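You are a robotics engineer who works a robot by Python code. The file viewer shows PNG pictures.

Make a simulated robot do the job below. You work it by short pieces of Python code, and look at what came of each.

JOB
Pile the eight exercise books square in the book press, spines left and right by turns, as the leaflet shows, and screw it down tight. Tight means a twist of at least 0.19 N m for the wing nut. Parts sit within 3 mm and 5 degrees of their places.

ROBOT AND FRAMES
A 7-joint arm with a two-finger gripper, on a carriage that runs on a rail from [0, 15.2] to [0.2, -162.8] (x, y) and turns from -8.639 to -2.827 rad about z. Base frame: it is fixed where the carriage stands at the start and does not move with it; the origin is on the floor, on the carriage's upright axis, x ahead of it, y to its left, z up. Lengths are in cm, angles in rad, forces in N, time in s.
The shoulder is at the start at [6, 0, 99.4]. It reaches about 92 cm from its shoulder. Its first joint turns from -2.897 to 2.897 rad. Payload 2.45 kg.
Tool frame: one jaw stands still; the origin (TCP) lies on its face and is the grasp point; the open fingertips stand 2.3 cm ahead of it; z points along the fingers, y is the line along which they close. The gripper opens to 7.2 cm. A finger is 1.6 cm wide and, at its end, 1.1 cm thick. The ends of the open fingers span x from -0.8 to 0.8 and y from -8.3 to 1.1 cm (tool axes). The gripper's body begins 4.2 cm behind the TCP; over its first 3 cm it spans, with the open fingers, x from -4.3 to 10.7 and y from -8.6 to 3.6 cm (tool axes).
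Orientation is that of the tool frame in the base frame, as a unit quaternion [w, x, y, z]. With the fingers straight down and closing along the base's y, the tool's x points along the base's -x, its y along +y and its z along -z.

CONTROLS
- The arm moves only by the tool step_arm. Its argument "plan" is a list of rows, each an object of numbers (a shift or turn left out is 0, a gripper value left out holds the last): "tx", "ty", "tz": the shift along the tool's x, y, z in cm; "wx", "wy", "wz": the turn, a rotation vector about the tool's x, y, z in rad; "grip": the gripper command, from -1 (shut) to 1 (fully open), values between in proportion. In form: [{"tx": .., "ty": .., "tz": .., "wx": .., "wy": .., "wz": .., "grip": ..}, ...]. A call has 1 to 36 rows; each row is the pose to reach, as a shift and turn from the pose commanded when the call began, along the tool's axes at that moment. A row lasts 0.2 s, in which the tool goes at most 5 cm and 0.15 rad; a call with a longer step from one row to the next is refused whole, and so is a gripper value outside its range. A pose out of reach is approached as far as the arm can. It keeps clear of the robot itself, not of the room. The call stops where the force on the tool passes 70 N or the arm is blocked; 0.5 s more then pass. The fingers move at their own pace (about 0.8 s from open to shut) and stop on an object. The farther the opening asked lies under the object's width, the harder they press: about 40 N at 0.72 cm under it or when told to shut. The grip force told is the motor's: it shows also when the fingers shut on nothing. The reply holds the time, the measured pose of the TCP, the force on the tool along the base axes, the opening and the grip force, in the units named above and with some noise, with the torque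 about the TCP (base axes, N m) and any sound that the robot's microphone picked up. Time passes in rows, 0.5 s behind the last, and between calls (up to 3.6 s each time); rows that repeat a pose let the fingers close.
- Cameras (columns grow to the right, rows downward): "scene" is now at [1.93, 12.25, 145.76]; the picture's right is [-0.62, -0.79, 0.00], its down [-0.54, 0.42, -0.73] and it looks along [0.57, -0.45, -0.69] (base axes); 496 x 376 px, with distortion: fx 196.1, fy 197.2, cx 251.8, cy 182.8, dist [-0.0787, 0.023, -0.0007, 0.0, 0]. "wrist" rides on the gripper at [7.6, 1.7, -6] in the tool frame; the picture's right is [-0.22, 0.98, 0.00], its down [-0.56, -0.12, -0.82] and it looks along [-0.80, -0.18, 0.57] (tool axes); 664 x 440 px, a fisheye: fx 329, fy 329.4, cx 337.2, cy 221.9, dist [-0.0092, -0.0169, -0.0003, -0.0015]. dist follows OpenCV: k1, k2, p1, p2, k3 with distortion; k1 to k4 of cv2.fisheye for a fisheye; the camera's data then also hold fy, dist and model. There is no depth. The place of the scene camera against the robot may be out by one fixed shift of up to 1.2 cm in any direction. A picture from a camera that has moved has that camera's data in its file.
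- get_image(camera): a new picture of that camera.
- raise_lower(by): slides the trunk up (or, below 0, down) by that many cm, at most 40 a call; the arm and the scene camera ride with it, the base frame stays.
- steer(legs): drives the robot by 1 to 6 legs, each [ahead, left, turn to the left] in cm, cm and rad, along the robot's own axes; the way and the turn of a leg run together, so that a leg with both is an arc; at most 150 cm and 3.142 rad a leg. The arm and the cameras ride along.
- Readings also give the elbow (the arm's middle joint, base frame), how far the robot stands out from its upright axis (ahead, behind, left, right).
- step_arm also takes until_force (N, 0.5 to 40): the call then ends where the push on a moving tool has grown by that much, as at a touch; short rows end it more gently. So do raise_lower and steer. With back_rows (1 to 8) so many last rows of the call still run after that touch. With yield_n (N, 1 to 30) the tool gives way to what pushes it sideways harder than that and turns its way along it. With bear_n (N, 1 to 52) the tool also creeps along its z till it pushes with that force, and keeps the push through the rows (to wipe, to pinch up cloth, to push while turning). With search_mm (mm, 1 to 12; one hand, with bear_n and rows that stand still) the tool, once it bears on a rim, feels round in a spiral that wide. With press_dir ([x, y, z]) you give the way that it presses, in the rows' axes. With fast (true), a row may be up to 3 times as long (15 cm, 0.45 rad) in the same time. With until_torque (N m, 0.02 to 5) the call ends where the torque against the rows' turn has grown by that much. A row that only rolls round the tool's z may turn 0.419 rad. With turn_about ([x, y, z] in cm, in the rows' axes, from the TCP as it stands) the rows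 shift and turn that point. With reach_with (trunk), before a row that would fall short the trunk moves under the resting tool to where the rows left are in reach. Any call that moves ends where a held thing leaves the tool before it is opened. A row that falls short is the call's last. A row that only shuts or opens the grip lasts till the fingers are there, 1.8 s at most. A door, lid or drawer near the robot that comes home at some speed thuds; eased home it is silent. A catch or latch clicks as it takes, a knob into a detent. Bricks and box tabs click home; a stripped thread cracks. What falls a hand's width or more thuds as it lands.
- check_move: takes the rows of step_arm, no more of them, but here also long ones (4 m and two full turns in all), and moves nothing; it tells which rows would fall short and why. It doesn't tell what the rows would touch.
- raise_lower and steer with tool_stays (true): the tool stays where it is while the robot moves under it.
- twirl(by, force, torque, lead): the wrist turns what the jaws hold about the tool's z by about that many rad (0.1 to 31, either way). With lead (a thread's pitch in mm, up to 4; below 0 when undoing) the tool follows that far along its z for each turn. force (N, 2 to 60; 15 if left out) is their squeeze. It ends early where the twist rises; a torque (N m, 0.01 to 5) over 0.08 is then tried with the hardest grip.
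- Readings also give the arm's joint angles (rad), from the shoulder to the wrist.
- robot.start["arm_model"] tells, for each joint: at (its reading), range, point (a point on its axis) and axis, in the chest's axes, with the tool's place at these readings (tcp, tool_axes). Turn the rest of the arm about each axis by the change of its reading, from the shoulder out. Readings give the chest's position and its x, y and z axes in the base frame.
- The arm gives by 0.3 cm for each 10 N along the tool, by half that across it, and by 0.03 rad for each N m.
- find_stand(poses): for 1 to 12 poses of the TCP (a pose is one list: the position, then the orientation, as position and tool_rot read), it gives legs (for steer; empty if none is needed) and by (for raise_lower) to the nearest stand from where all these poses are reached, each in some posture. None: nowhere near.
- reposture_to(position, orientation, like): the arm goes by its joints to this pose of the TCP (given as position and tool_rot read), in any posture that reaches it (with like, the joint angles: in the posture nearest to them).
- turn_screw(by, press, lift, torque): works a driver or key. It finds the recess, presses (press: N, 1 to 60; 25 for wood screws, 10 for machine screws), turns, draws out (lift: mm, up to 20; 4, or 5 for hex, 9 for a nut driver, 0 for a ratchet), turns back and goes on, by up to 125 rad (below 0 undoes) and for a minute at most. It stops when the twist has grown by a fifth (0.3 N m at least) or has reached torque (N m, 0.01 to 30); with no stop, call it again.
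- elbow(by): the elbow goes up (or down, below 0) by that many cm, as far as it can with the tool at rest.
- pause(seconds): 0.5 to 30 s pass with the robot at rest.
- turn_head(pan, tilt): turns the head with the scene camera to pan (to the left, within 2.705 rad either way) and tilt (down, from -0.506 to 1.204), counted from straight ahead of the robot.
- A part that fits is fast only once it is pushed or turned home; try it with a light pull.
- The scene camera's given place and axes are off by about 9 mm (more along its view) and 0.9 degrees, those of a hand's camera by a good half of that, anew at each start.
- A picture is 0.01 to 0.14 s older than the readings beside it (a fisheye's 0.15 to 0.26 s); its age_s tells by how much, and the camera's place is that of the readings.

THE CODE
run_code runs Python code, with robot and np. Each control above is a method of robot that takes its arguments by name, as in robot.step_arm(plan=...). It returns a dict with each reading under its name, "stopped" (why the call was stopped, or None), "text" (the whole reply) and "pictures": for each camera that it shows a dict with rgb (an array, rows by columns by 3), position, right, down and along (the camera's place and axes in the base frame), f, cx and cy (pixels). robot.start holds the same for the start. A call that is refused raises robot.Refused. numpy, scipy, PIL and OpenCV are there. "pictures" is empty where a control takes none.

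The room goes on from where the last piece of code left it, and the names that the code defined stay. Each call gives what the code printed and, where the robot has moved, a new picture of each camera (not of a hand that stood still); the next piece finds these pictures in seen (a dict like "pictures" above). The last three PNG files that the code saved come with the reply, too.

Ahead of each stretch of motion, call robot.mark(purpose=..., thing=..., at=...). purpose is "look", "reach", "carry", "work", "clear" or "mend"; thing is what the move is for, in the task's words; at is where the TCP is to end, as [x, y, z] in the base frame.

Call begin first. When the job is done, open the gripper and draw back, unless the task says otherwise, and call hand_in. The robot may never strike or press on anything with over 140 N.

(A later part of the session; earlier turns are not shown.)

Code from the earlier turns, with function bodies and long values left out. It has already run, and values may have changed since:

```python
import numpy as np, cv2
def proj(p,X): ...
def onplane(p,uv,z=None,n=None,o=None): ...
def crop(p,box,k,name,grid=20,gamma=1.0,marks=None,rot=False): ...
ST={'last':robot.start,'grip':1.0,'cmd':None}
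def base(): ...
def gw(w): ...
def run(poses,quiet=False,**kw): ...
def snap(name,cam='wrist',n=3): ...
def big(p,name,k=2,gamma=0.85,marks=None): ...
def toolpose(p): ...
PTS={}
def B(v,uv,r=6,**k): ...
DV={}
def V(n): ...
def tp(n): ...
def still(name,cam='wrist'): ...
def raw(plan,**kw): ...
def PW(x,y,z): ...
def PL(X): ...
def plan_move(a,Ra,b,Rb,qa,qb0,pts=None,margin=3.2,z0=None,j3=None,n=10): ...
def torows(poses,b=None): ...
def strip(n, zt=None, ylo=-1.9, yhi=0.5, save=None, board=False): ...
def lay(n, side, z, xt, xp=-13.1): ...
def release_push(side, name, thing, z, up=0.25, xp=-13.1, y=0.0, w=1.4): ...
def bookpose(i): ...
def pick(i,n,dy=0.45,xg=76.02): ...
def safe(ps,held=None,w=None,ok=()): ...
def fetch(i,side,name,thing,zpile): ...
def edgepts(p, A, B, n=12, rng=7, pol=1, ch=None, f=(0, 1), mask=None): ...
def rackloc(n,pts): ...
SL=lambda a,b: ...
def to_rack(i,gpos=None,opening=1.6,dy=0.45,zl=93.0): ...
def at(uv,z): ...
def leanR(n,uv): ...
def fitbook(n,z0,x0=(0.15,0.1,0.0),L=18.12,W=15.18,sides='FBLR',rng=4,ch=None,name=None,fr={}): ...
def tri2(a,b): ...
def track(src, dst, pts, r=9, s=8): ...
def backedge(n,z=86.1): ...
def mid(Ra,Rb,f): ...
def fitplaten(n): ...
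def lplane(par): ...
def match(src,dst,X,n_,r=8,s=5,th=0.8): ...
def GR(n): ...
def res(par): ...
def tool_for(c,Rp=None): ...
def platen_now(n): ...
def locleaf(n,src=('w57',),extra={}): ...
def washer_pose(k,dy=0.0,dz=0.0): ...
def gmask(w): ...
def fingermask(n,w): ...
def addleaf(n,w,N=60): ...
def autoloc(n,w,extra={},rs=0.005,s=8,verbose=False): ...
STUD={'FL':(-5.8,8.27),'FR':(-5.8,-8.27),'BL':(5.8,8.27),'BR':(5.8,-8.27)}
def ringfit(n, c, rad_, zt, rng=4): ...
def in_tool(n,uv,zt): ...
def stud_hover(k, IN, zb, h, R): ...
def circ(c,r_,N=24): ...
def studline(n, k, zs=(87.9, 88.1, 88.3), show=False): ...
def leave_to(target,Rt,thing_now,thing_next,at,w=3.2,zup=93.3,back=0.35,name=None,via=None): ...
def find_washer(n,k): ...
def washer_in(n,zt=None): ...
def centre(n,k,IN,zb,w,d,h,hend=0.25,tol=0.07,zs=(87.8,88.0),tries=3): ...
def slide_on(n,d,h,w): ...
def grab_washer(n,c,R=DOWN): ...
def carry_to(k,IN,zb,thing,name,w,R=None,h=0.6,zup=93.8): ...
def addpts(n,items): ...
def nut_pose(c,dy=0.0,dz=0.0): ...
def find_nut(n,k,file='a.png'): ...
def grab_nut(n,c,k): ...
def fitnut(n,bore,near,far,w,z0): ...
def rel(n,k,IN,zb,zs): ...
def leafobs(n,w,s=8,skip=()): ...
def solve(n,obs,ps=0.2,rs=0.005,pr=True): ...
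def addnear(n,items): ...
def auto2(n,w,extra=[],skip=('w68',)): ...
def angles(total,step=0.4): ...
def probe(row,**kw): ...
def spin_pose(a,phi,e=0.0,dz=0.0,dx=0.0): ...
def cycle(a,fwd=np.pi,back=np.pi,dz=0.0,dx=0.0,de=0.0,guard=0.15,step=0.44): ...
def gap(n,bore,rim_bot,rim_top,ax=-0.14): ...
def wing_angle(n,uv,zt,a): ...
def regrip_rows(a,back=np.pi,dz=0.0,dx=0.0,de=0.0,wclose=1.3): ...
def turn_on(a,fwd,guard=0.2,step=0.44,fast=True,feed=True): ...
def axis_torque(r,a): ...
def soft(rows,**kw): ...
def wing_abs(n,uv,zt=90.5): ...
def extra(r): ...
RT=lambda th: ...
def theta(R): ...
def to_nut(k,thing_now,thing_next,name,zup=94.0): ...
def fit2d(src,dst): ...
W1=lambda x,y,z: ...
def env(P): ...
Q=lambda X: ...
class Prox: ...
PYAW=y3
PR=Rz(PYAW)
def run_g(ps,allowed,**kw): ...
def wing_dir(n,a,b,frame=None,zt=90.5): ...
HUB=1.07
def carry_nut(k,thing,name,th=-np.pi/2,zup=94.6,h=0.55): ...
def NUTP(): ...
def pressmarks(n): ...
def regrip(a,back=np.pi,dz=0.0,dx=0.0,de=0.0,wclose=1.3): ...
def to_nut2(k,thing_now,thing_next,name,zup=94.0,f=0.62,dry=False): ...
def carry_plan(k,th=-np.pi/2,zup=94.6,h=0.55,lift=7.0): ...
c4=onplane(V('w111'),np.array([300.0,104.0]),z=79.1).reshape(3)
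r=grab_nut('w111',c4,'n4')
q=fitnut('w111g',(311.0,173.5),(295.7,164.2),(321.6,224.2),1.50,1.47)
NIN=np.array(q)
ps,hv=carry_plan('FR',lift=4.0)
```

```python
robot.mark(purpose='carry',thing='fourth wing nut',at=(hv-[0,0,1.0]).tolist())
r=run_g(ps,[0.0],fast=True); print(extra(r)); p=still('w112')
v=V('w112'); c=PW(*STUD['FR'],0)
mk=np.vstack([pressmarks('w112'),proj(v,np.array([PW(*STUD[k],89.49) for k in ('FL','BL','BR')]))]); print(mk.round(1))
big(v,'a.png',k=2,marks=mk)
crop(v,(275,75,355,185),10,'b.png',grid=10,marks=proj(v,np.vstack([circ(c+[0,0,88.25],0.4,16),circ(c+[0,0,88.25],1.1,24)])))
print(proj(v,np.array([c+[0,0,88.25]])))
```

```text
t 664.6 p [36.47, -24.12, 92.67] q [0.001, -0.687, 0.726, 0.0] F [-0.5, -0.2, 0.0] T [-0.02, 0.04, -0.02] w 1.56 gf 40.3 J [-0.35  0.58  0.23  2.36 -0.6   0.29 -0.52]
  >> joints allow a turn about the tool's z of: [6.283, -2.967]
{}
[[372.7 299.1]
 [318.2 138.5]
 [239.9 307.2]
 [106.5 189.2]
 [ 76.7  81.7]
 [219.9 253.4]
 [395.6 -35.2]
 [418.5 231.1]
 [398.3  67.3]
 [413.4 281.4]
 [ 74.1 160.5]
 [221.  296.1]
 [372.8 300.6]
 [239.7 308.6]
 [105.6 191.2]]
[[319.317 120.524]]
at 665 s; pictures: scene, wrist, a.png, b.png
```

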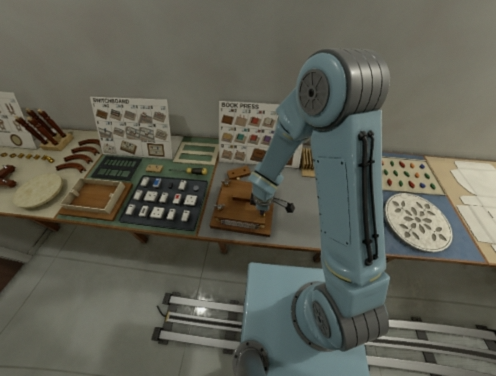

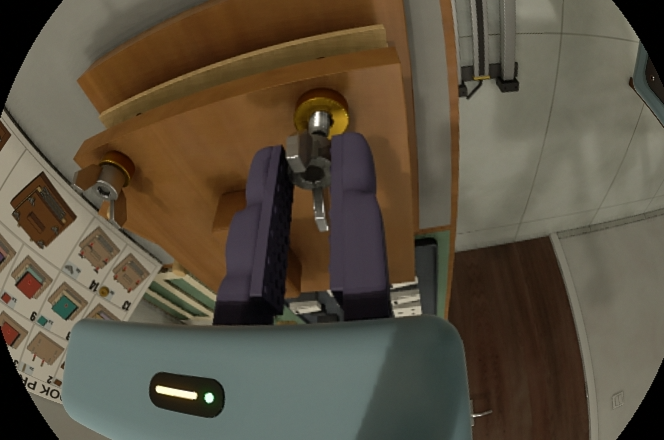

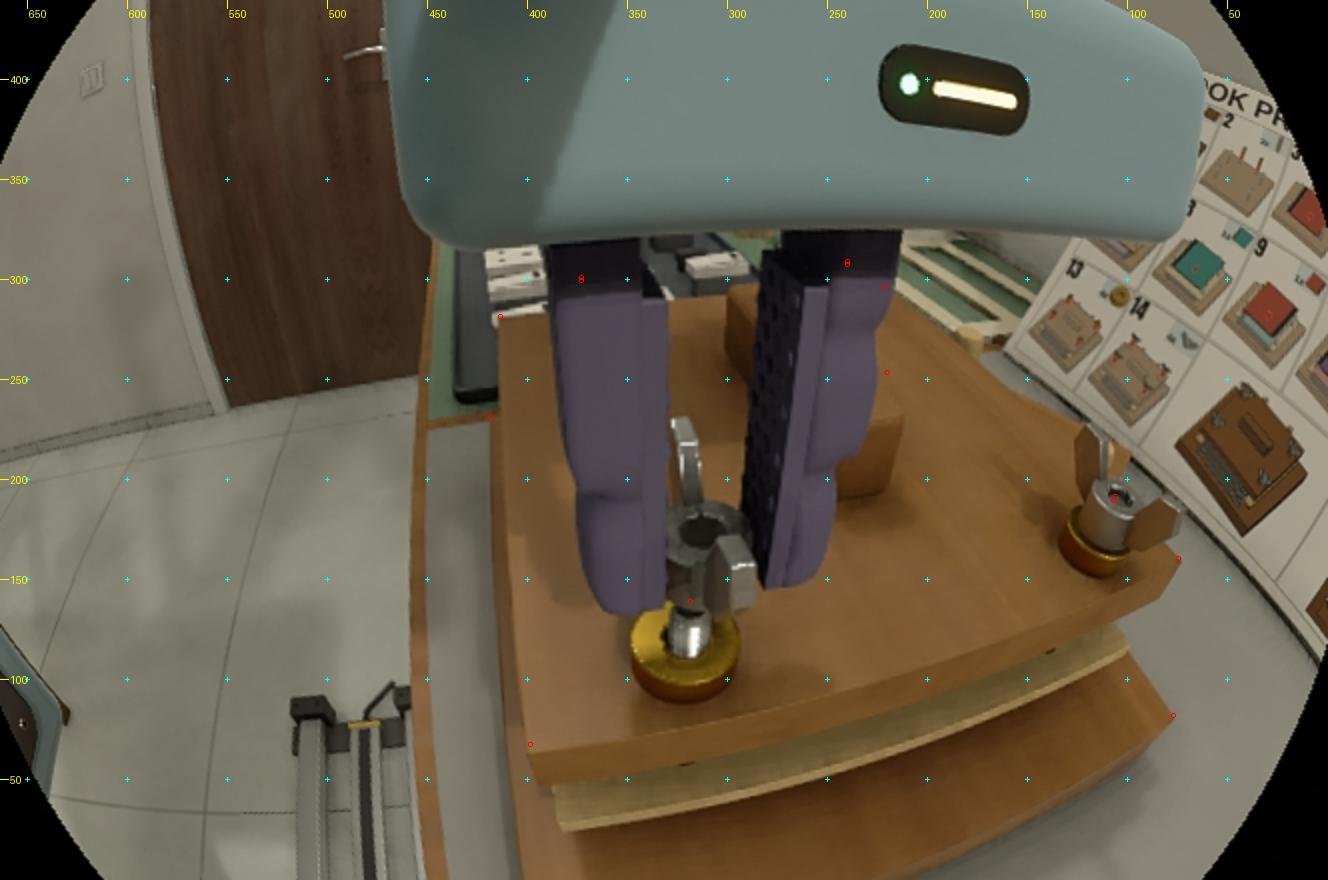

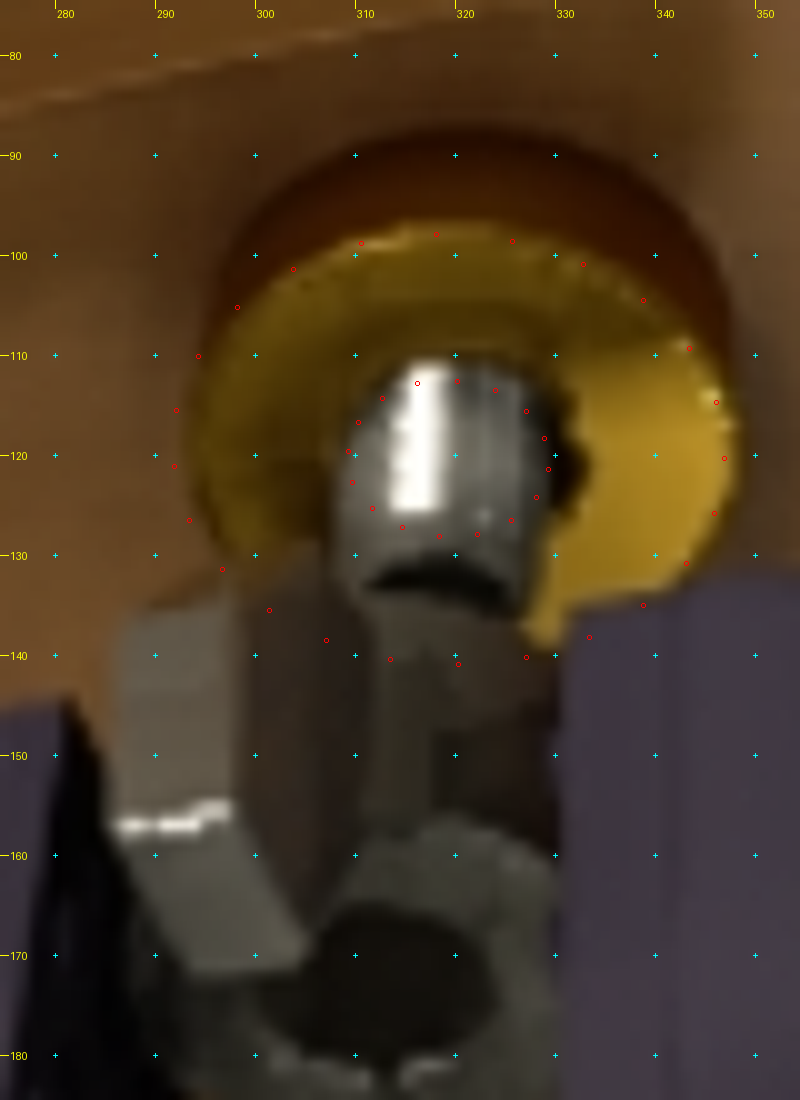

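```python
solve('w112',[(PW(*STUD['BR'],89.49),(103.8,191.6),0.95),(PTS['base_BR'],(77,81.5),0.9),(PW(*STUD['FR'],88.25),(319.0,118.5),0.6)])
v=V('w112')
d,h=rel('w112','FR',NIN,NIN[2]+HUB,(88.35,88.55))
t,R=tp('w112'); Wc=t+R@[NIN[0],NIN[1],NIN[2]+HUB]; print(PL(Wc).round(3),PL(ST['last']['position']))
crop(v,(295,100,345,150),16,'a.png',grid=10,marks=proj(v,np.vstack([circ(c+[0,0,88.25],0.4,16),circ(c+[0,0,89.36],0.29,16)])))
crop(v,(70,150,140,220),12,'b.png',grid=10,marks=proj(v,np.vstack([circ(PW(*STUD['BR'],89.49),0.775,16),circ(PW(*STUD['BR'],89.49),0.42,12)])))
```

```text
w112 tool press [-6.372 -8.243 92.619] shift [ 0.01  0.14 -0.03] [-1.2  0.6 -2.9] far n 0 rms 0.00 near [[0.7, -0.8], [-1.0, -0.0], [-0.0, 0.2]]
stud FR lateral 0.005 width 0.83
needed shift (press axes) [-0.191 -0.084  0.   ] height over stud top 0.72 lean mrad [ 3.4 -3.2]
[-5.613 -8.185 90.077] [-6.429 -8.282 92.68 ]
at 665 s; pictures: a.png, b.png
```

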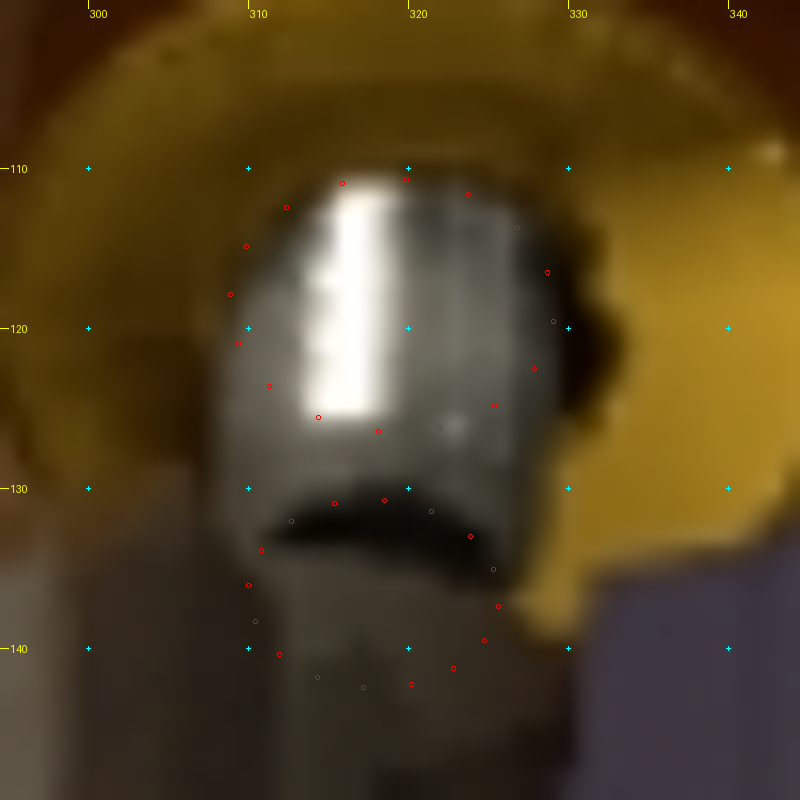

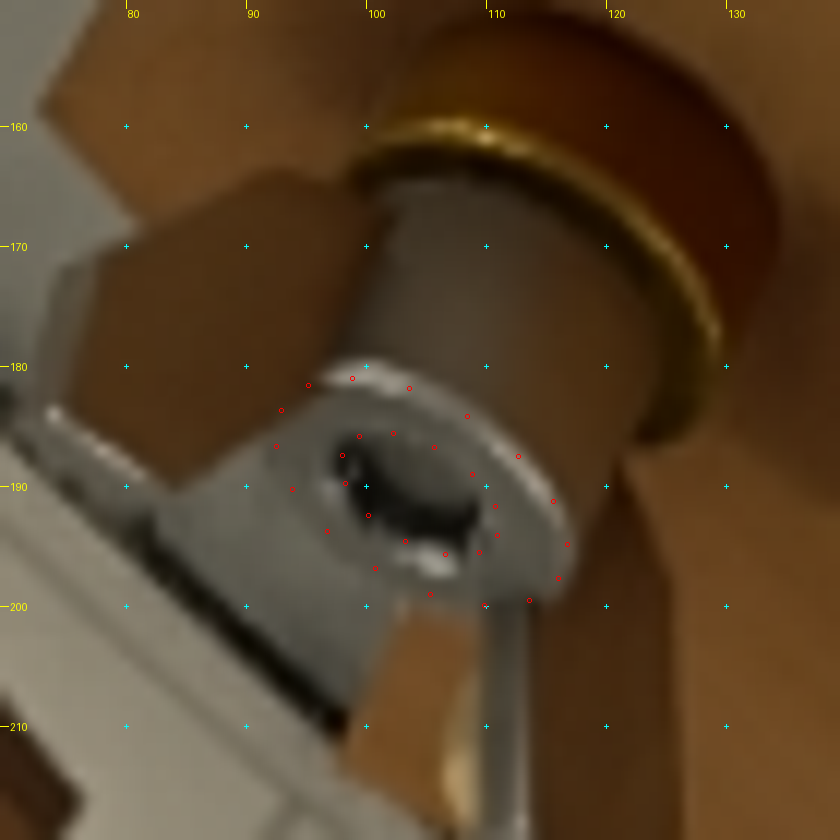

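```python
ST['cmd']=None; b,Rb=base(); d=PR@np.array([-0.19,-0.07,0]); e=b+d+[0,0,-0.48]
r=run([(b+0.7*(e-b),Rb,-1.0),(e,Rb,-1.0)])
p=still('w113'); DV['w113']=DV['w112'].copy(); v=V('w113')
crop(v,(285,95,345,160),14,'a.png',grid=10,marks=proj(v,np.vstack([circ(c+[0,0,88.25],0.4,16)])))
crop(v,(70,155,140,225),12,'b.png',grid=10,marks=proj(v,np.vstack([circ(PW(*STUD['BR'],89.49),0.775,16),circ(PW(*STUD['BR'],89.49),0.42,12)])))
print(proj(v,np.array([PW(*STUD['BR'],89.49),PW(*STUD['FR'],88.25)])))
```

```text
t 665.8 p [36.33, -24.19, 92.14] q [0.0, -0.687, 0.727, -0.001] F [0.5, 0.3, -0.3] T [0.01, 0.01, 0.0] w 1.56 gf 40.1 J [-0.37  0.59  0.21  2.37 -0.6   0.26 -0.5 ]
  >> joints allow a turn about the tool's z of: [6.283, -2.967]
[[100.26  198.11 ]
 [317.057 126.558]]
at 666 s; pictures: scene, wrist, a.png, b.png
```

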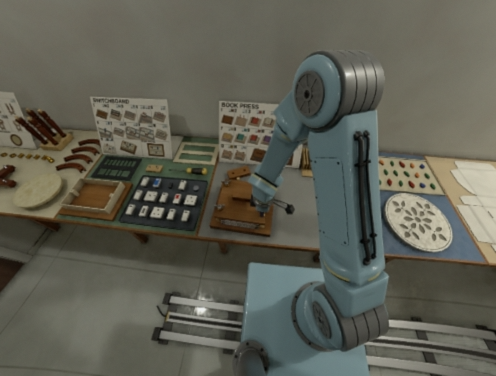

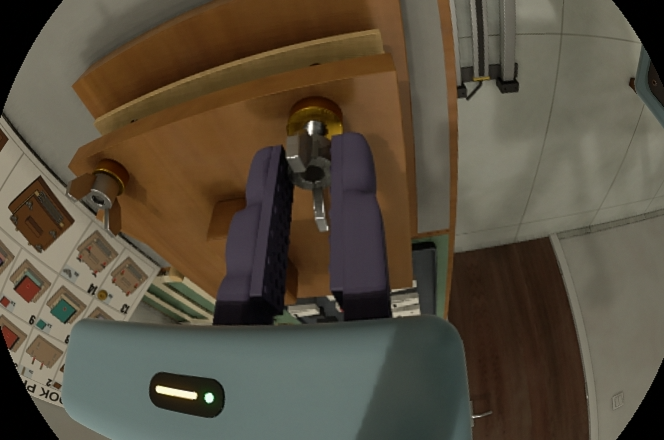

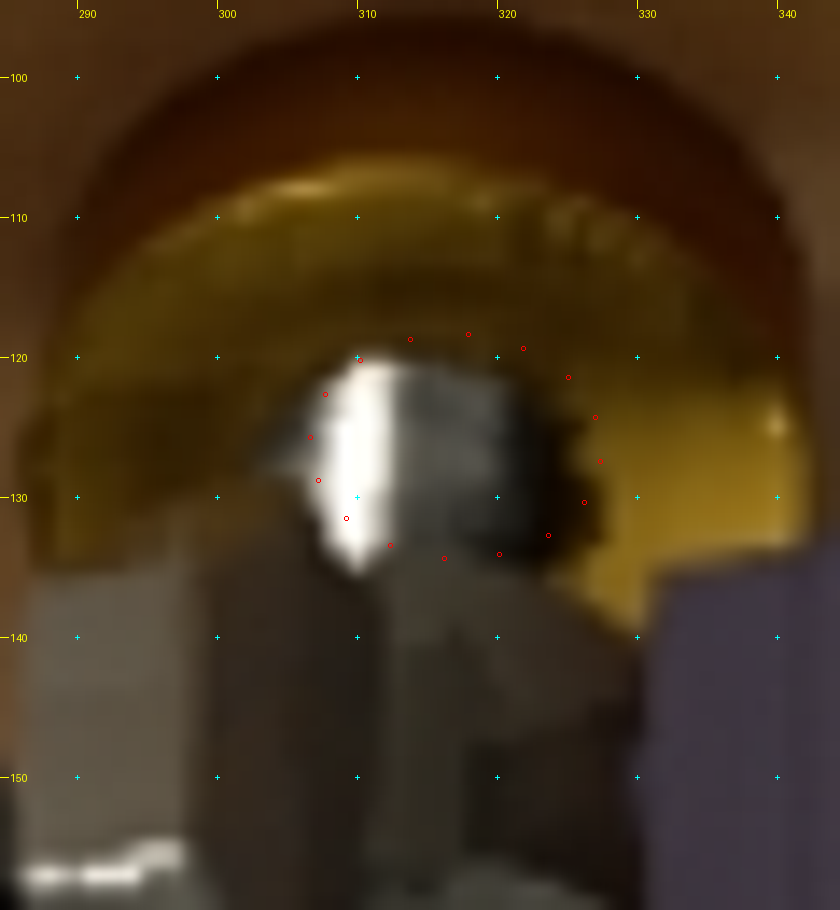

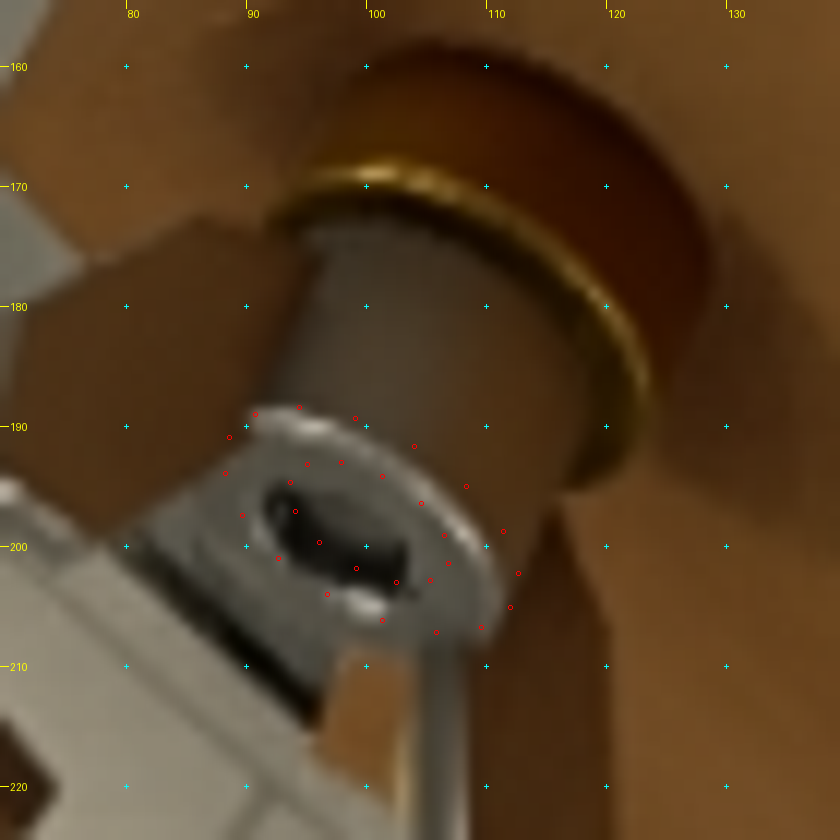

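```python
solve('w113',[(PW(*STUD['BR'],89.49),(97.8,200.3),0.95),(PW(*STUD['FR'],88.25),(312.8,128.2),0.6)])
t,R=tp('w113'); Wc=t+R@[NIN[0],NIN[1],NIN[2]+HUB]; print(PL(Wc).round(3),PL(ST['last']['position']))
dd=R.T@(PW(*STUD['FR'],Wc[2])-Wc); print(dd)
```

```text
w113 tool press [-6.588 -8.251 92.077] shift [-0.12  0.12 -0.09] [ 0.6  3.4 -1. ] far n 0 rms 0.00 near [[0.0, -0.5], [0.0, 0.1]]
[-5.835 -8.19  89.535] [-6.567 -8.329 92.15 ]
[ 0.08  -0.035  0.   ]
at 666 s; pictures: none, as the robot has not moved
```

```python
z0=ST['last']['position'][2]
o={'tx':0.055,'ty':-0.025}
r=raw([dict(o,tz=0.05),dict(o,tz=0.2)]+[dict(o,tz=0.2)]*5,bear_n=3.5)
p=still('w114'); print(z0,ST['last']['position'],ST['last'].get('mean force'))
crop(V('w114'),(270,90,360,240),7,'a.png',grid=10)
```

```text
t 667.9 p [36.36, -24.38, 91.65] q [0.0, -0.687, 0.727, -0.001] F [0.2, 0.7, 3.4] T [-0.03, 0.03, -0.01] w 1.56 gf 39.5 J [-0.39  0.6   0.19  2.37 -0.61  0.24 -0.49]
  >> mean force: [-0.15, -0.93, 2.58]
  >> joints allow a turn about the tool's z of: [6.283, -2.967]
92.15 [36.36, -24.38, 91.65] [0.12, -0.52, 3.23]
at 668 s; pictures: scene, wrist, a.png
```

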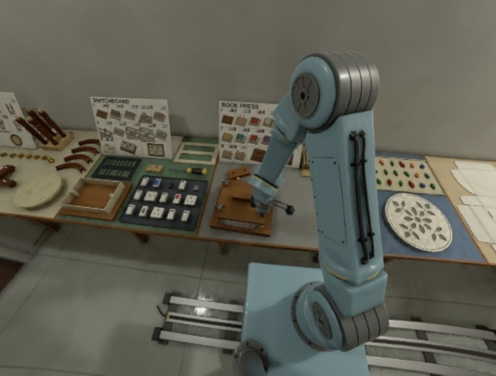

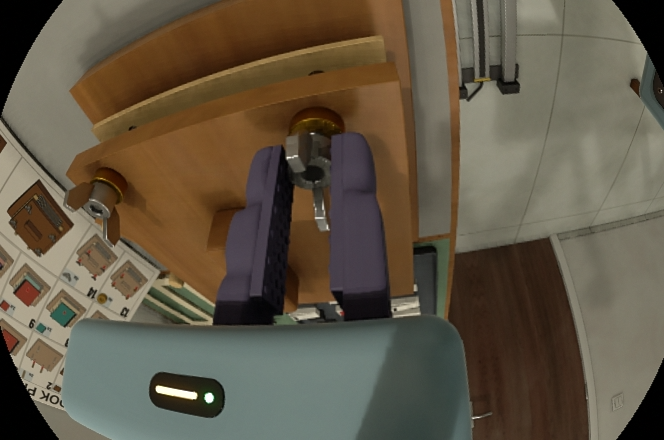

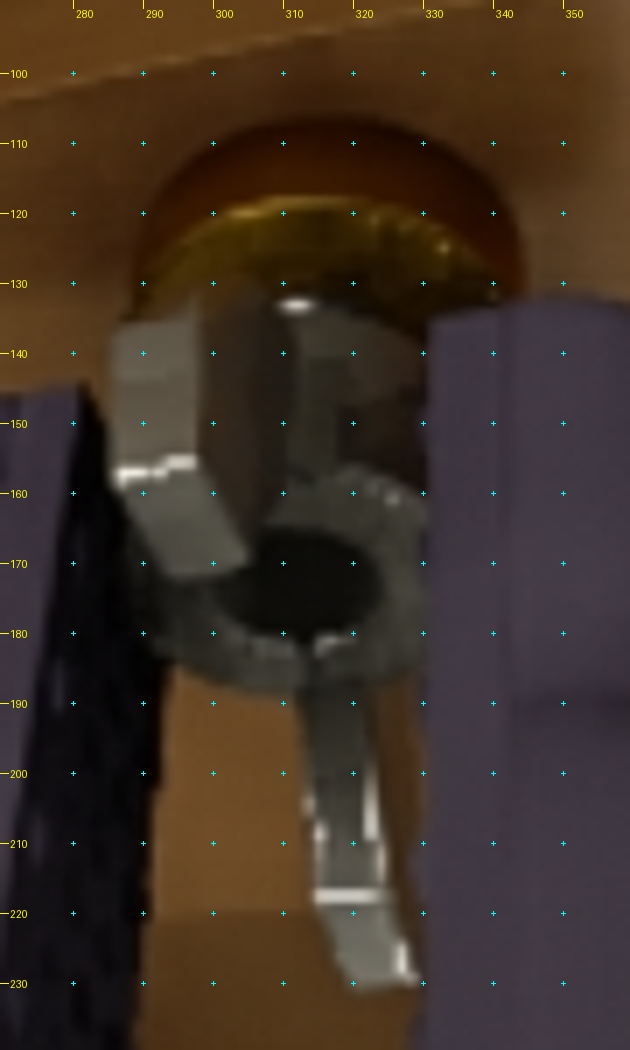

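```python
AX=np.array([-0.06,-0.73,0.0])
print(robot.check_move(plan=[spin_pose(AX,x) for x in angles(3.7,0.4)])['text'])
rr=robot.check_move(plan=[spin_pose(AX,x) for x in angles(-1.0,0.4)]); print(rr['text'])
assert 'every row' in rr['text']
robot.mark(purpose='work',thing='fourth wing nut',at=PW(-5.8,-8.27,91.0).tolist())
r=raw([{'wz':float(a)} for a in angles(np.pi,0.25)],bear_n=3,turn_about=[float(AX[0]),float(AX[1]),0],until_torque=0.18)
assert not r['stopped'] and not extra(r), extra(r)
r=cycle(AX,fwd=0.7*np.pi,dz=-0.06)
assert not r['stopped'] and not extra(r), extra(r)
p=snap('w115'); print(theta(toolpose(p)[1]))
crop(V('w115'),(260,90,370,240),7,'a.png',grid=10)
```

```text
every row is in reach
every row is in reach
t 671.6 p [37.83, -24.15, 91.63] q [0.001, 0.727, 0.687, 0.0] F [3.3, 1.0, 3.4] T [-0.06, 0.06, 0.02] w 1.56 gf 39.7 J [-0.83  0.64 -0.38  2.32  0.73  0.35  1.27]
  >> joints allow a turn about the tool's z of: [3.491, -6.109]
t 676.9 p [-5.41 -7.69 91.62] F [2.3, 0.5, 3.2] T [0.01, -0.07, 0.07] w 1.58 gf 15.4 J [-0.68, 0.61, -0.18, 2.32, 0.37, 0.27, 0.73]  
0.6320131891612738
at 677 s; pictures: scene, wrist, a.png
```

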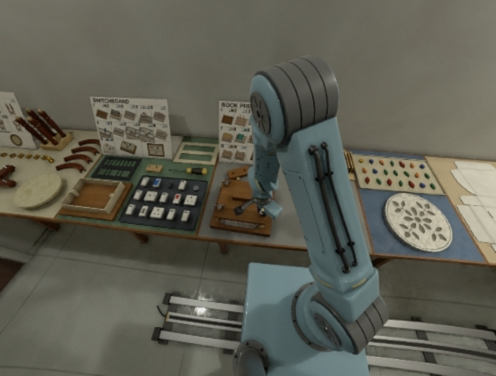

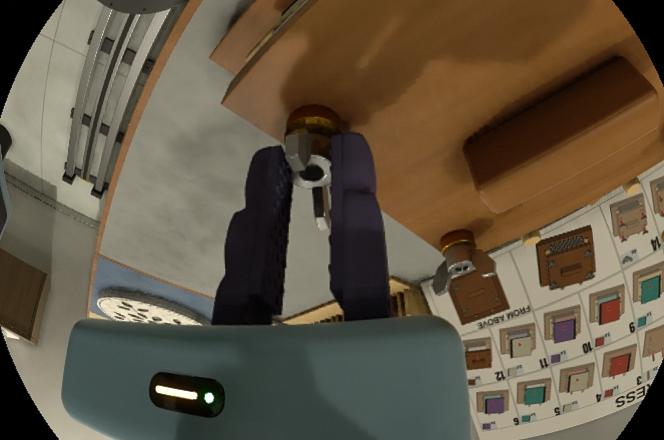

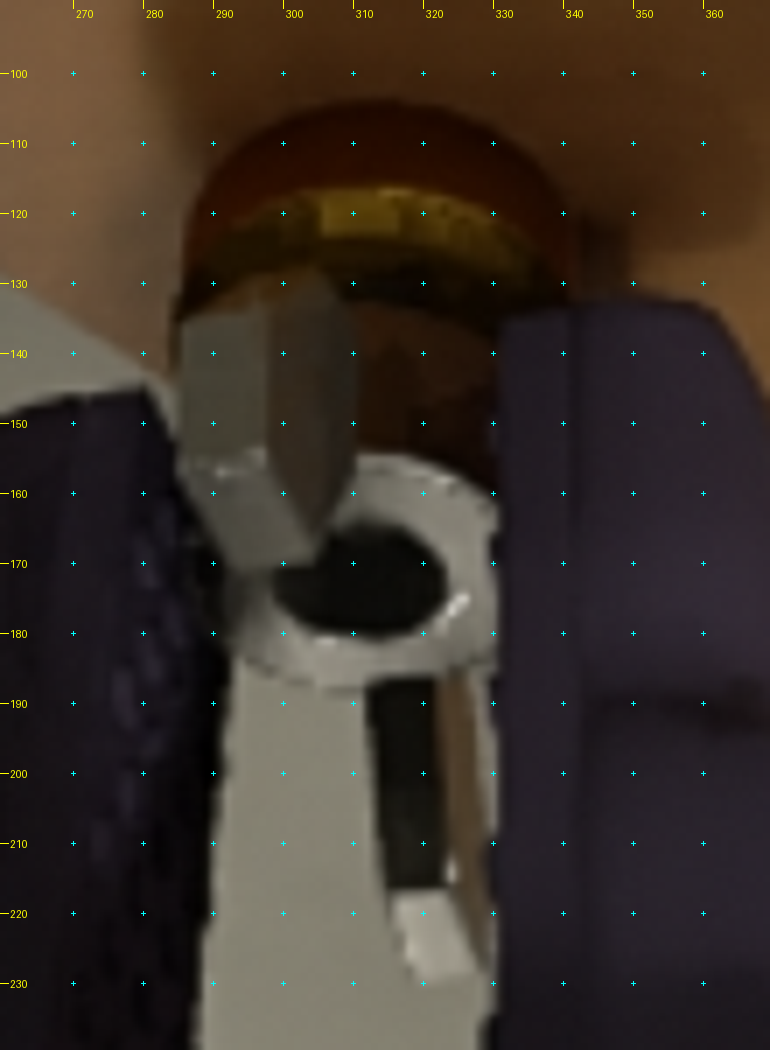

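```python
for i in range(5):
    r=cycle(AX)
    if r['stopped'] or extra(r): print(extra(r)); break
p=snap('w116'); print(theta(toolpose(p)[1]))
crop(V('w116'),(260,90,370,240),7,'a.png',grid=10)
```

```text
t 682.0 p [-5.37 -7.73 91.59] F [3.7, 0.1, -1.2] T [-0.02, -0.02, 0.07] w 1.58 gf 15.8 J [-0.67, 0.61, -0.16, 2.32, 0.37, 0.26, 0.74]  
t 687.2 p [-5.36 -7.67 91.41] F [-0.3, 1.7, 0.2] T [0.03, -0.02, 0.04] w 1.58 gf 15.1 J [-0.66, 0.62, -0.15, 2.32, 0.35, 0.27, 0.76]  
t 692.5 p [-5.36 -7.65 91.21] F [-0.2, 1.1, 0.1] T [0.04, 0.01, 0.02] w 1.58 gf 15.2 J [-0.66, 0.62, -0.15, 2.32, 0.34, 0.26, 0.76]  
t 698.0 p [-5.43 -7.75 91.29] F [0.7, 3.0, 0.7] T [-0.02, 0.03, 0.06] w 1.54 gf 12.4 J [-0.65, 0.62, -0.14, 2.33, 0.34, 0.25, 0.77]  
t 703.4 p [-5.42 -7.75 91.3 ] F [3.2, -1.3, 0.4] T [0.04, -0.09, 0.06] w 1.54 gf 11.5 J [-0.66, 0.62, -0.15, 2.32, 0.34, 0.26, 0.78]  
0.639070309524781
at 703 s; pictures: scene, wrist, a.png
```

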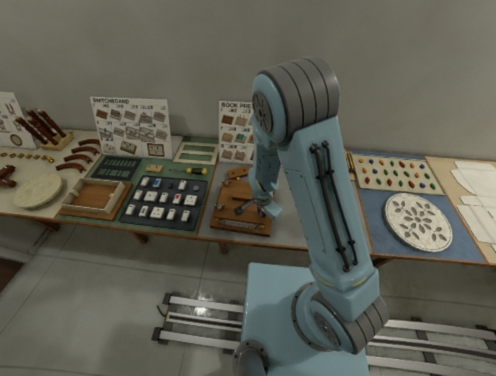

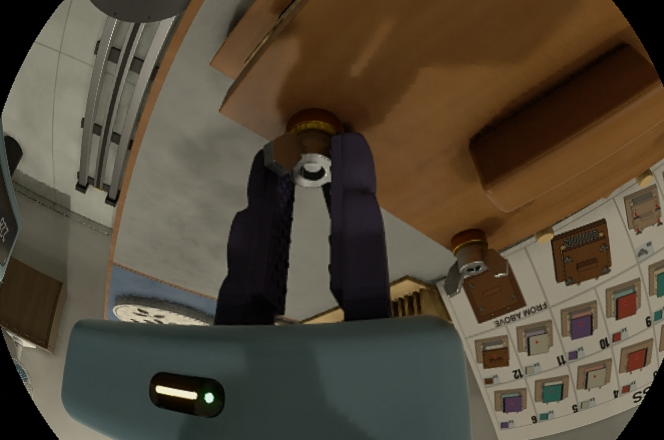

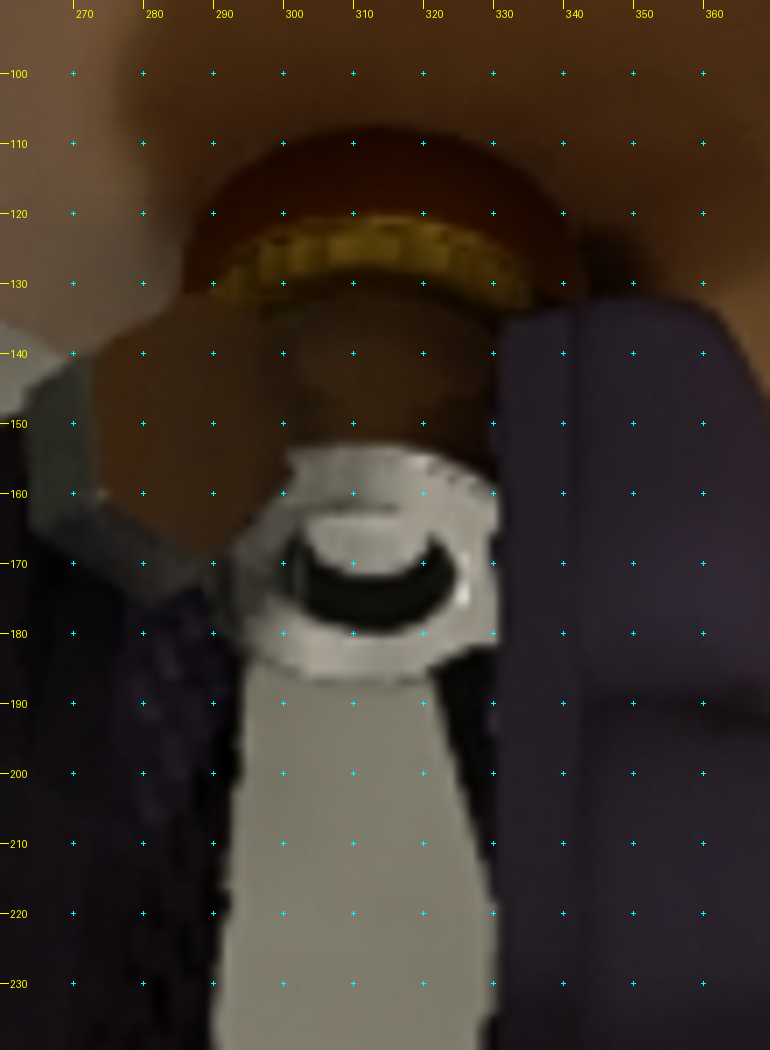

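```python
r=regrip(AX,dz=0.08)
r=turn_on(AX,np.pi+1.8,guard=0.13,step=0.22,fast=False); print(extra(r))
p=still('w117'); print(theta(toolpose(p)[1]),axis_torque(ST['last'],AX))
crop(V('w117'),(250,90,370,240),7,'a.png',grid=10)
```

```text
regrip t 707.1 p [-6.21 -8.89 91.2 ] F [0.9, -2.5, -0.3] T [-0.08, 0.03, -0.02] w 1.54 gf 11.6  {}
t 714.1 p [-5.15 -8.47 91.07] F [0.4, -0.7, -0.2] T [0.02, -0.04, -0.05] w 1.54 gf 12.0 J [-0.81, 0.65, -0.35, 2.33, 0.74, 0.33, 1.31] stopped in row 21: the torque grew by the amount asked; the commanded pose is now the measured one 
{'stopped in row 21': 'the torque grew by the amount asked; the commanded pose is now the measured one'}
1.6203389872828582 -0.0501383802719797
at 715 s; pictures: scene, wrist, a.png
```

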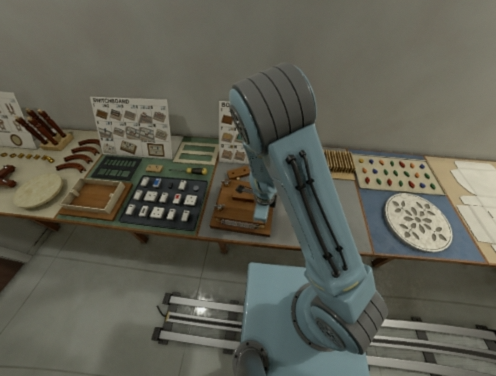

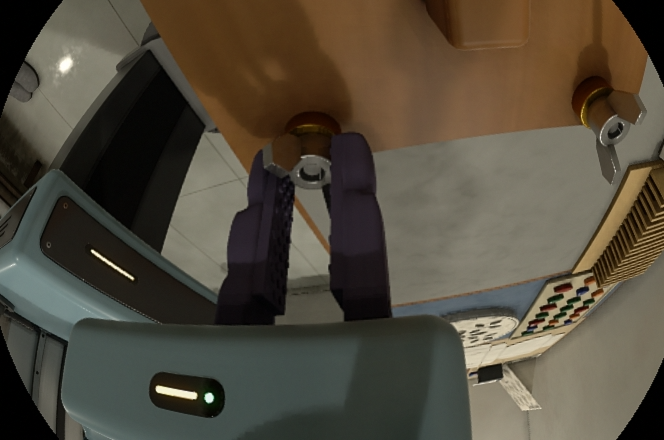

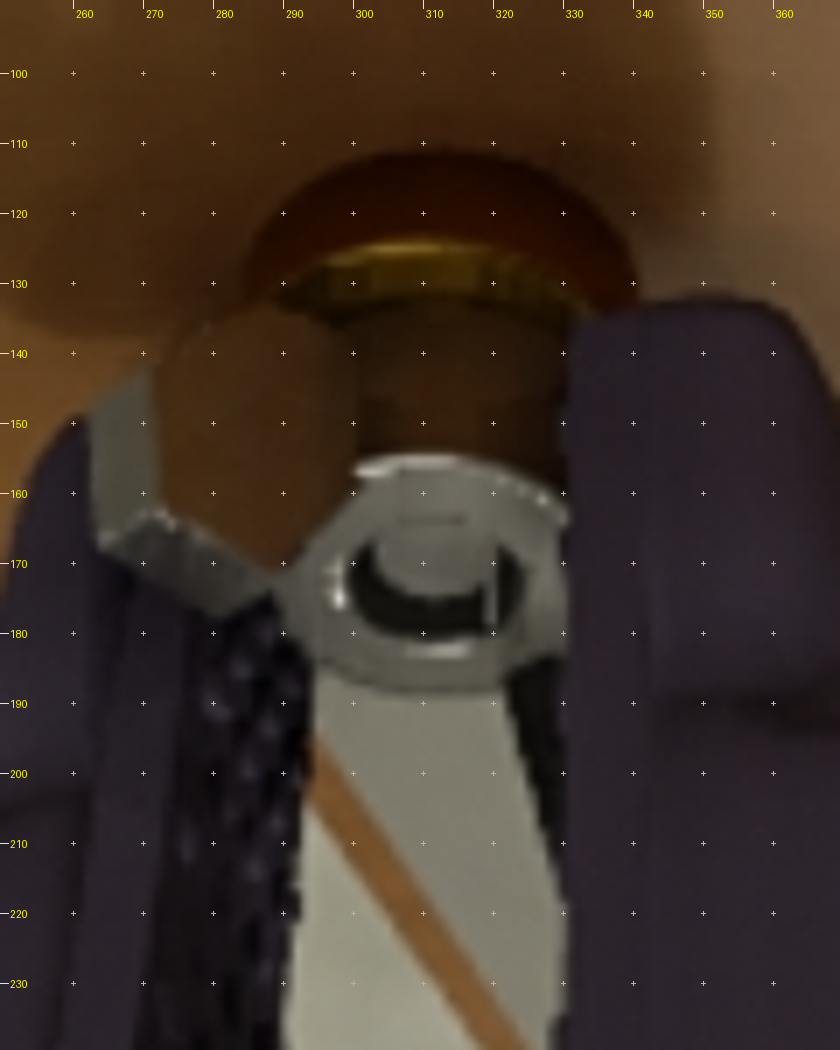

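```python
def tighten(goal=0.255,n=10):
    r=soft([{'grip':-1.0}]*3)
    for i in range(n):
        T=axis_torque(r,AX)
        if T>goal: break
        st=0.08 if T<0.12 else (0.06 if T<0.2 else 0.035)
        r=soft([spin_pose(AX,st/2),spin_pose(AX,st)])
        if extra(r): print(extra(r)); break
    T=[]
    for i in range(2):
        r=robot.pause(seconds=0.5); ST['last']=r; T.append(axis_torque(r,AX))
    print(np.round(T,3),extra(r)); return r
r=tighten(); p=snap('w118')
```

```text
t 715.6 p [-5.17 -8.47 91.07] th 1.617 F [0.1, 0.2, 0.0] T [0.01, 0.04, 0.04] axis 0.039 w 1.46 gf 39.6  []
t 716.3 p [-5.18 -8.52 91.07] th 1.690 F [-0.4, -1.8, -0.8] T [0.03, 0.04, 0.23] axis 0.217 w 1.46 gf 39.4  []
t 716.8 p [-5.   -8.37 91.08] th 1.722 F [-0.2, -3.0, 1.0] T [0.02, -0.02, 0.27] axis 0.248 w 1.46 gf 39.2  []
t 717.4 p [-5.   -8.39 91.08] th 1.757 F [0.5, -4.1, 0.8] T [-0.03, 0.0, 0.23] axis 0.201 w 1.46 gf 40.6  []
t 718.0 p [-5.   -8.42 91.08] th 1.790 F [-0.1, -0.7, -0.2] T [-0.02, 0.0, 0.31] axis 0.305 w 1.46 gf 39.6  []
[0.204 0.224] {}
at 719 s; pictures: scene, wrist
```

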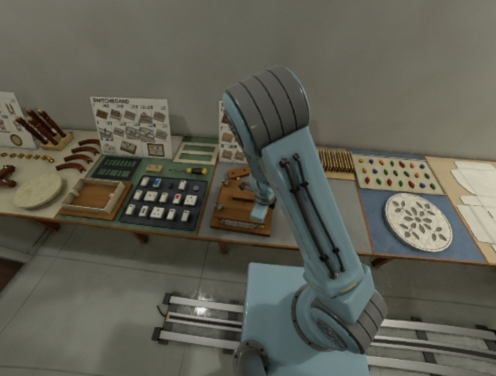

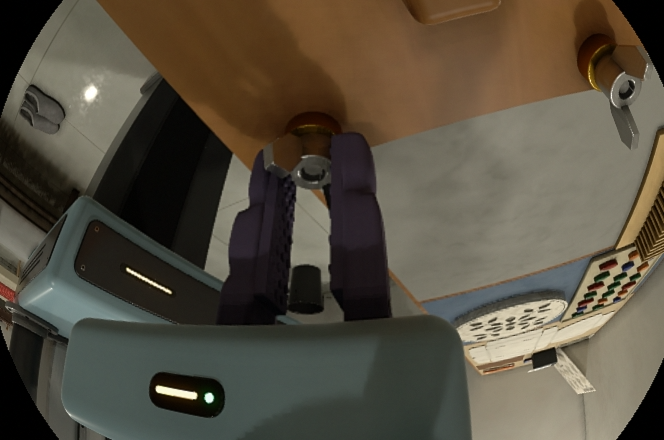

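```python
T=[]
for i in range(6):
    r=robot.pause(seconds=0.5); ST['last']=r; T.append(axis_torque(r,AX))
print(np.round(T,3),np.mean(T))
p=snap('w118')
for n,uv in (('w117',(614,130)),('w118',(627,90))):
    v=V(n); u=B(n,uv,r=8); print(n,u,proj(v,PW(*STUD['BR'],89.49)[None]).round(1),PL(onplane(v,np.array(u,float),z=89.49).reshape(3)).round(2))
crop(V('w118'),(250,90,370,240),7,'a.png',grid=10)
```

```text
[0.245 0.195 0.205 0.185 0.205 0.144] 0.1965766418621341
w117 (np.float64(614.01), np.float64(133.11)) [[612.9 128.3]] [ 5.97 -8.53 89.49]
w118 (np.float64(626.48), np.float64(92.71)) [[624.   90.1]] [ 5.96 -8.41 89.49]
at 722 s; pictures: scene, wrist, a.png
```

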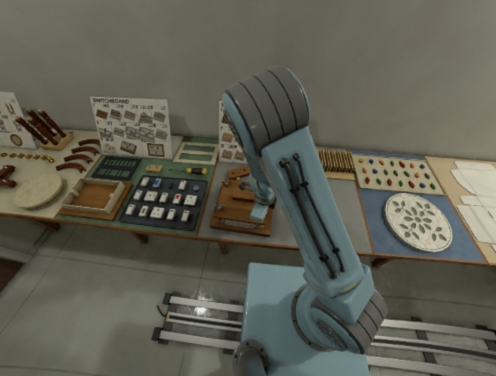

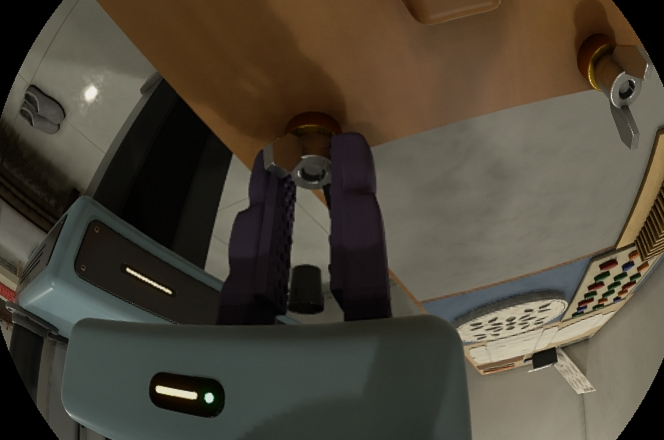

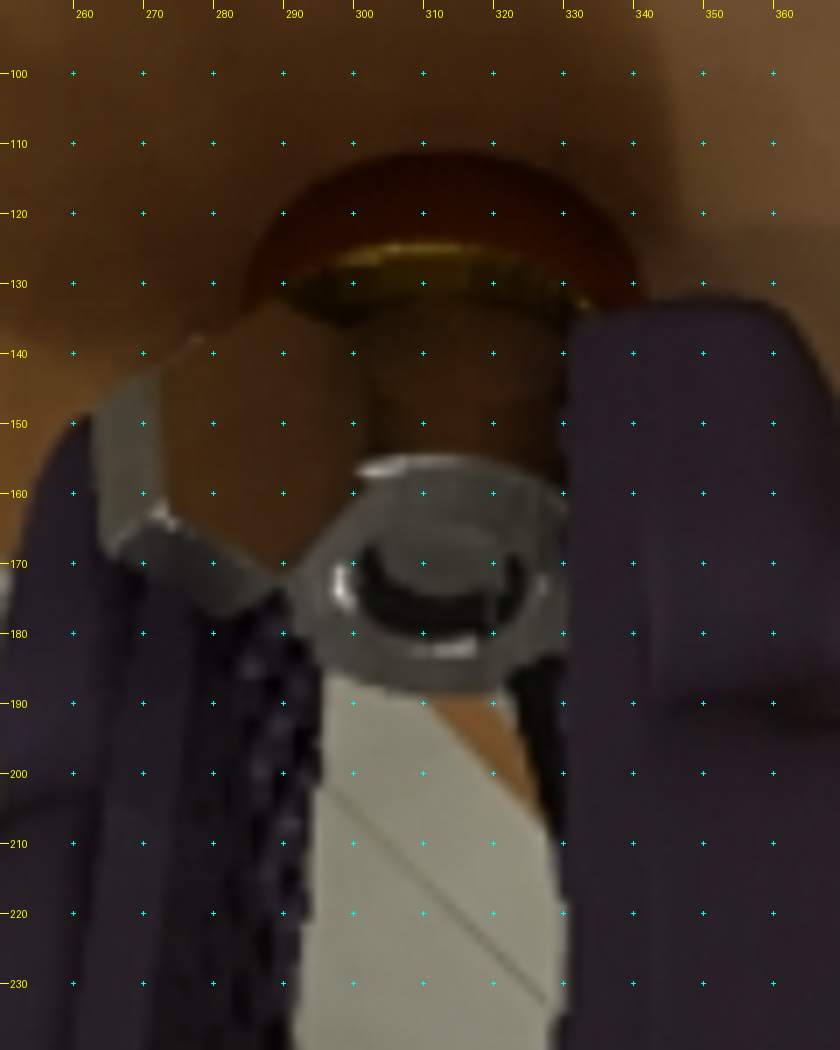

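```python
def meanT(r,n=2):
    T=[axis_torque(r,AX)]
    for i in range(n):
        r=robot.pause(seconds=0.5); ST['last']=r; T.append(axis_torque(r,AX))
    print('   twist',np.round(T,3),'mean %.3f'%np.mean(T),extra(r)); return np.mean(T)
for i in range(3):
    r=soft([spin_pose(AX,0.035),spin_pose(AX,0.07)])
    if extra(r): print(extra(r)); break
    if meanT(r)>0.265: break
p=snap('w119')
crop(V('w119'),(250,90,370,240),7,'a.png',grid=10)
```

```text
t 722.8 p [-5.06 -8.43 91.02] th 1.859 F [-0.4, -1.4, -0.8] T [-0.01, 0.03, 0.34] axis 0.329 w 1.46 gf 39.6  []
   twist [0.329 0.261 0.274] mean 0.288 {}
at 724 s; pictures: scene, wrist, a.png
```

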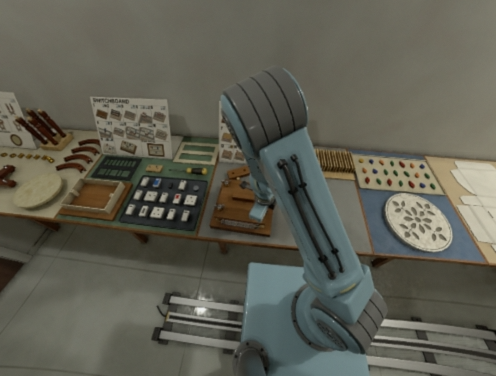

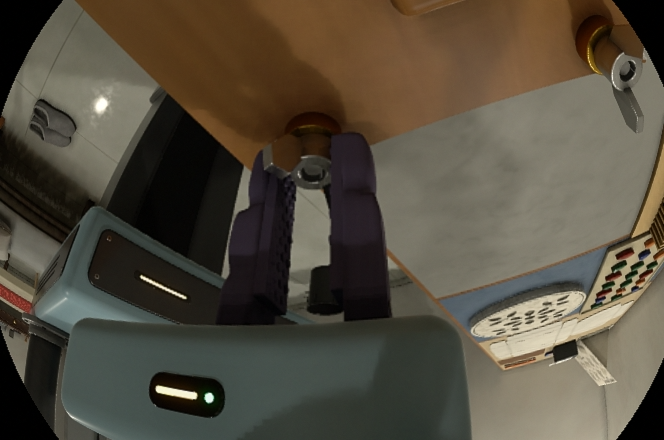

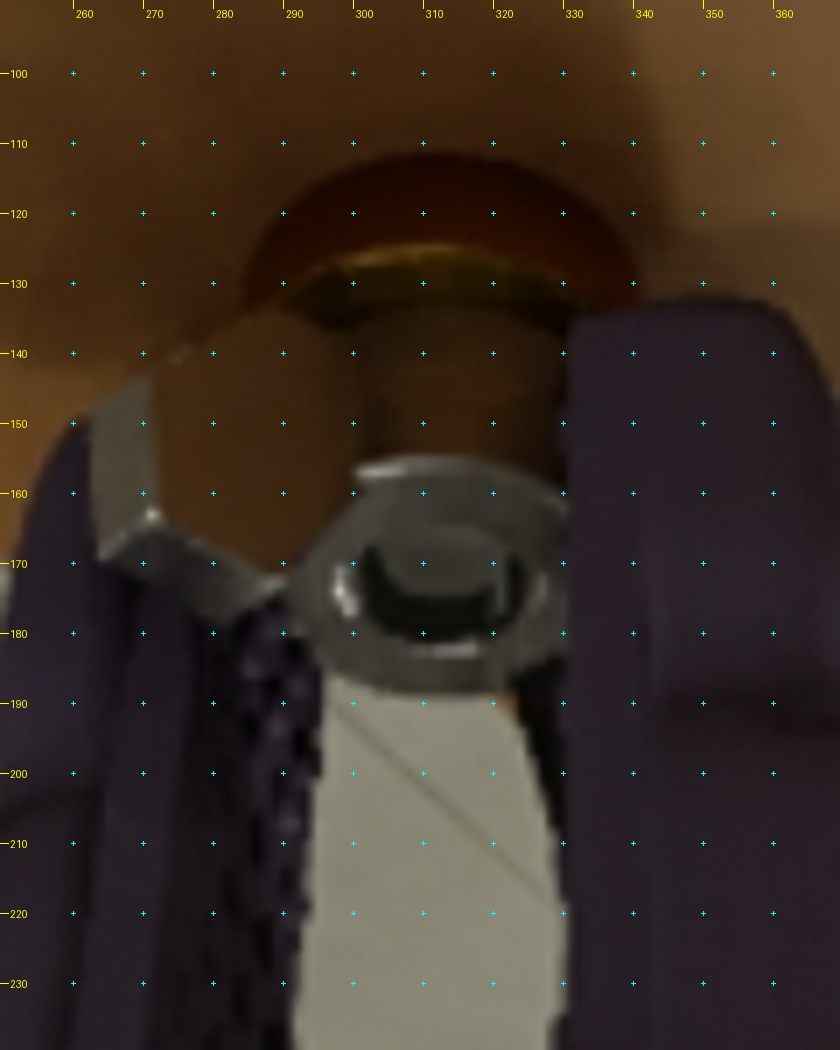

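```python
crop(V('w117'),(570,70,664,195),8,'a.png',grid=10)
crop(V('w116'),(435,220,520,305),10,'b.png',grid=10)
for n,near,bore in (('w84',(275,173.3),(311.3,176.0)),('w119',(275.3,170.3),(312.5,172.5)),('w102',(270.0,170.5),(310.5,170.5)),('w109',(269.5,175.5),(311,175))):
    t,R=tp(n); 
    P=in_tool(n,bore,1.5); Q=in_tool(n,near,0.5); d=R@(Q-P)
    print(n,'tool yaw(world) %.3f'%np.arctan2(R[1,0],R[0,0]),'lag %.3f'%np.arctan2(Q[1]-P[1],Q[0]-P[0]),'r %.2f'%np.hypot(*(Q-P)[:2]),'wing dir world deg %.1f'%np.degrees(np.arctan2(d[1],d[0])))
print(PYAW)
```

```text
w84 tool yaw(world) -2.037 lag -0.451 r 1.56 wing dir world deg -91.1
w119 tool yaw(world) 1.230 lag -0.481 r 1.54 wing dir world deg 98.1
w102 tool yaw(world) 1.150 lag -0.573 r 1.53 wing dir world deg 98.8
w109 tool yaw(world) 1.215 lag -0.593 r 1.57 wing dir world deg 103.6
-0.05176949710361512
at 724 s; pictures: a.png, b.png
```

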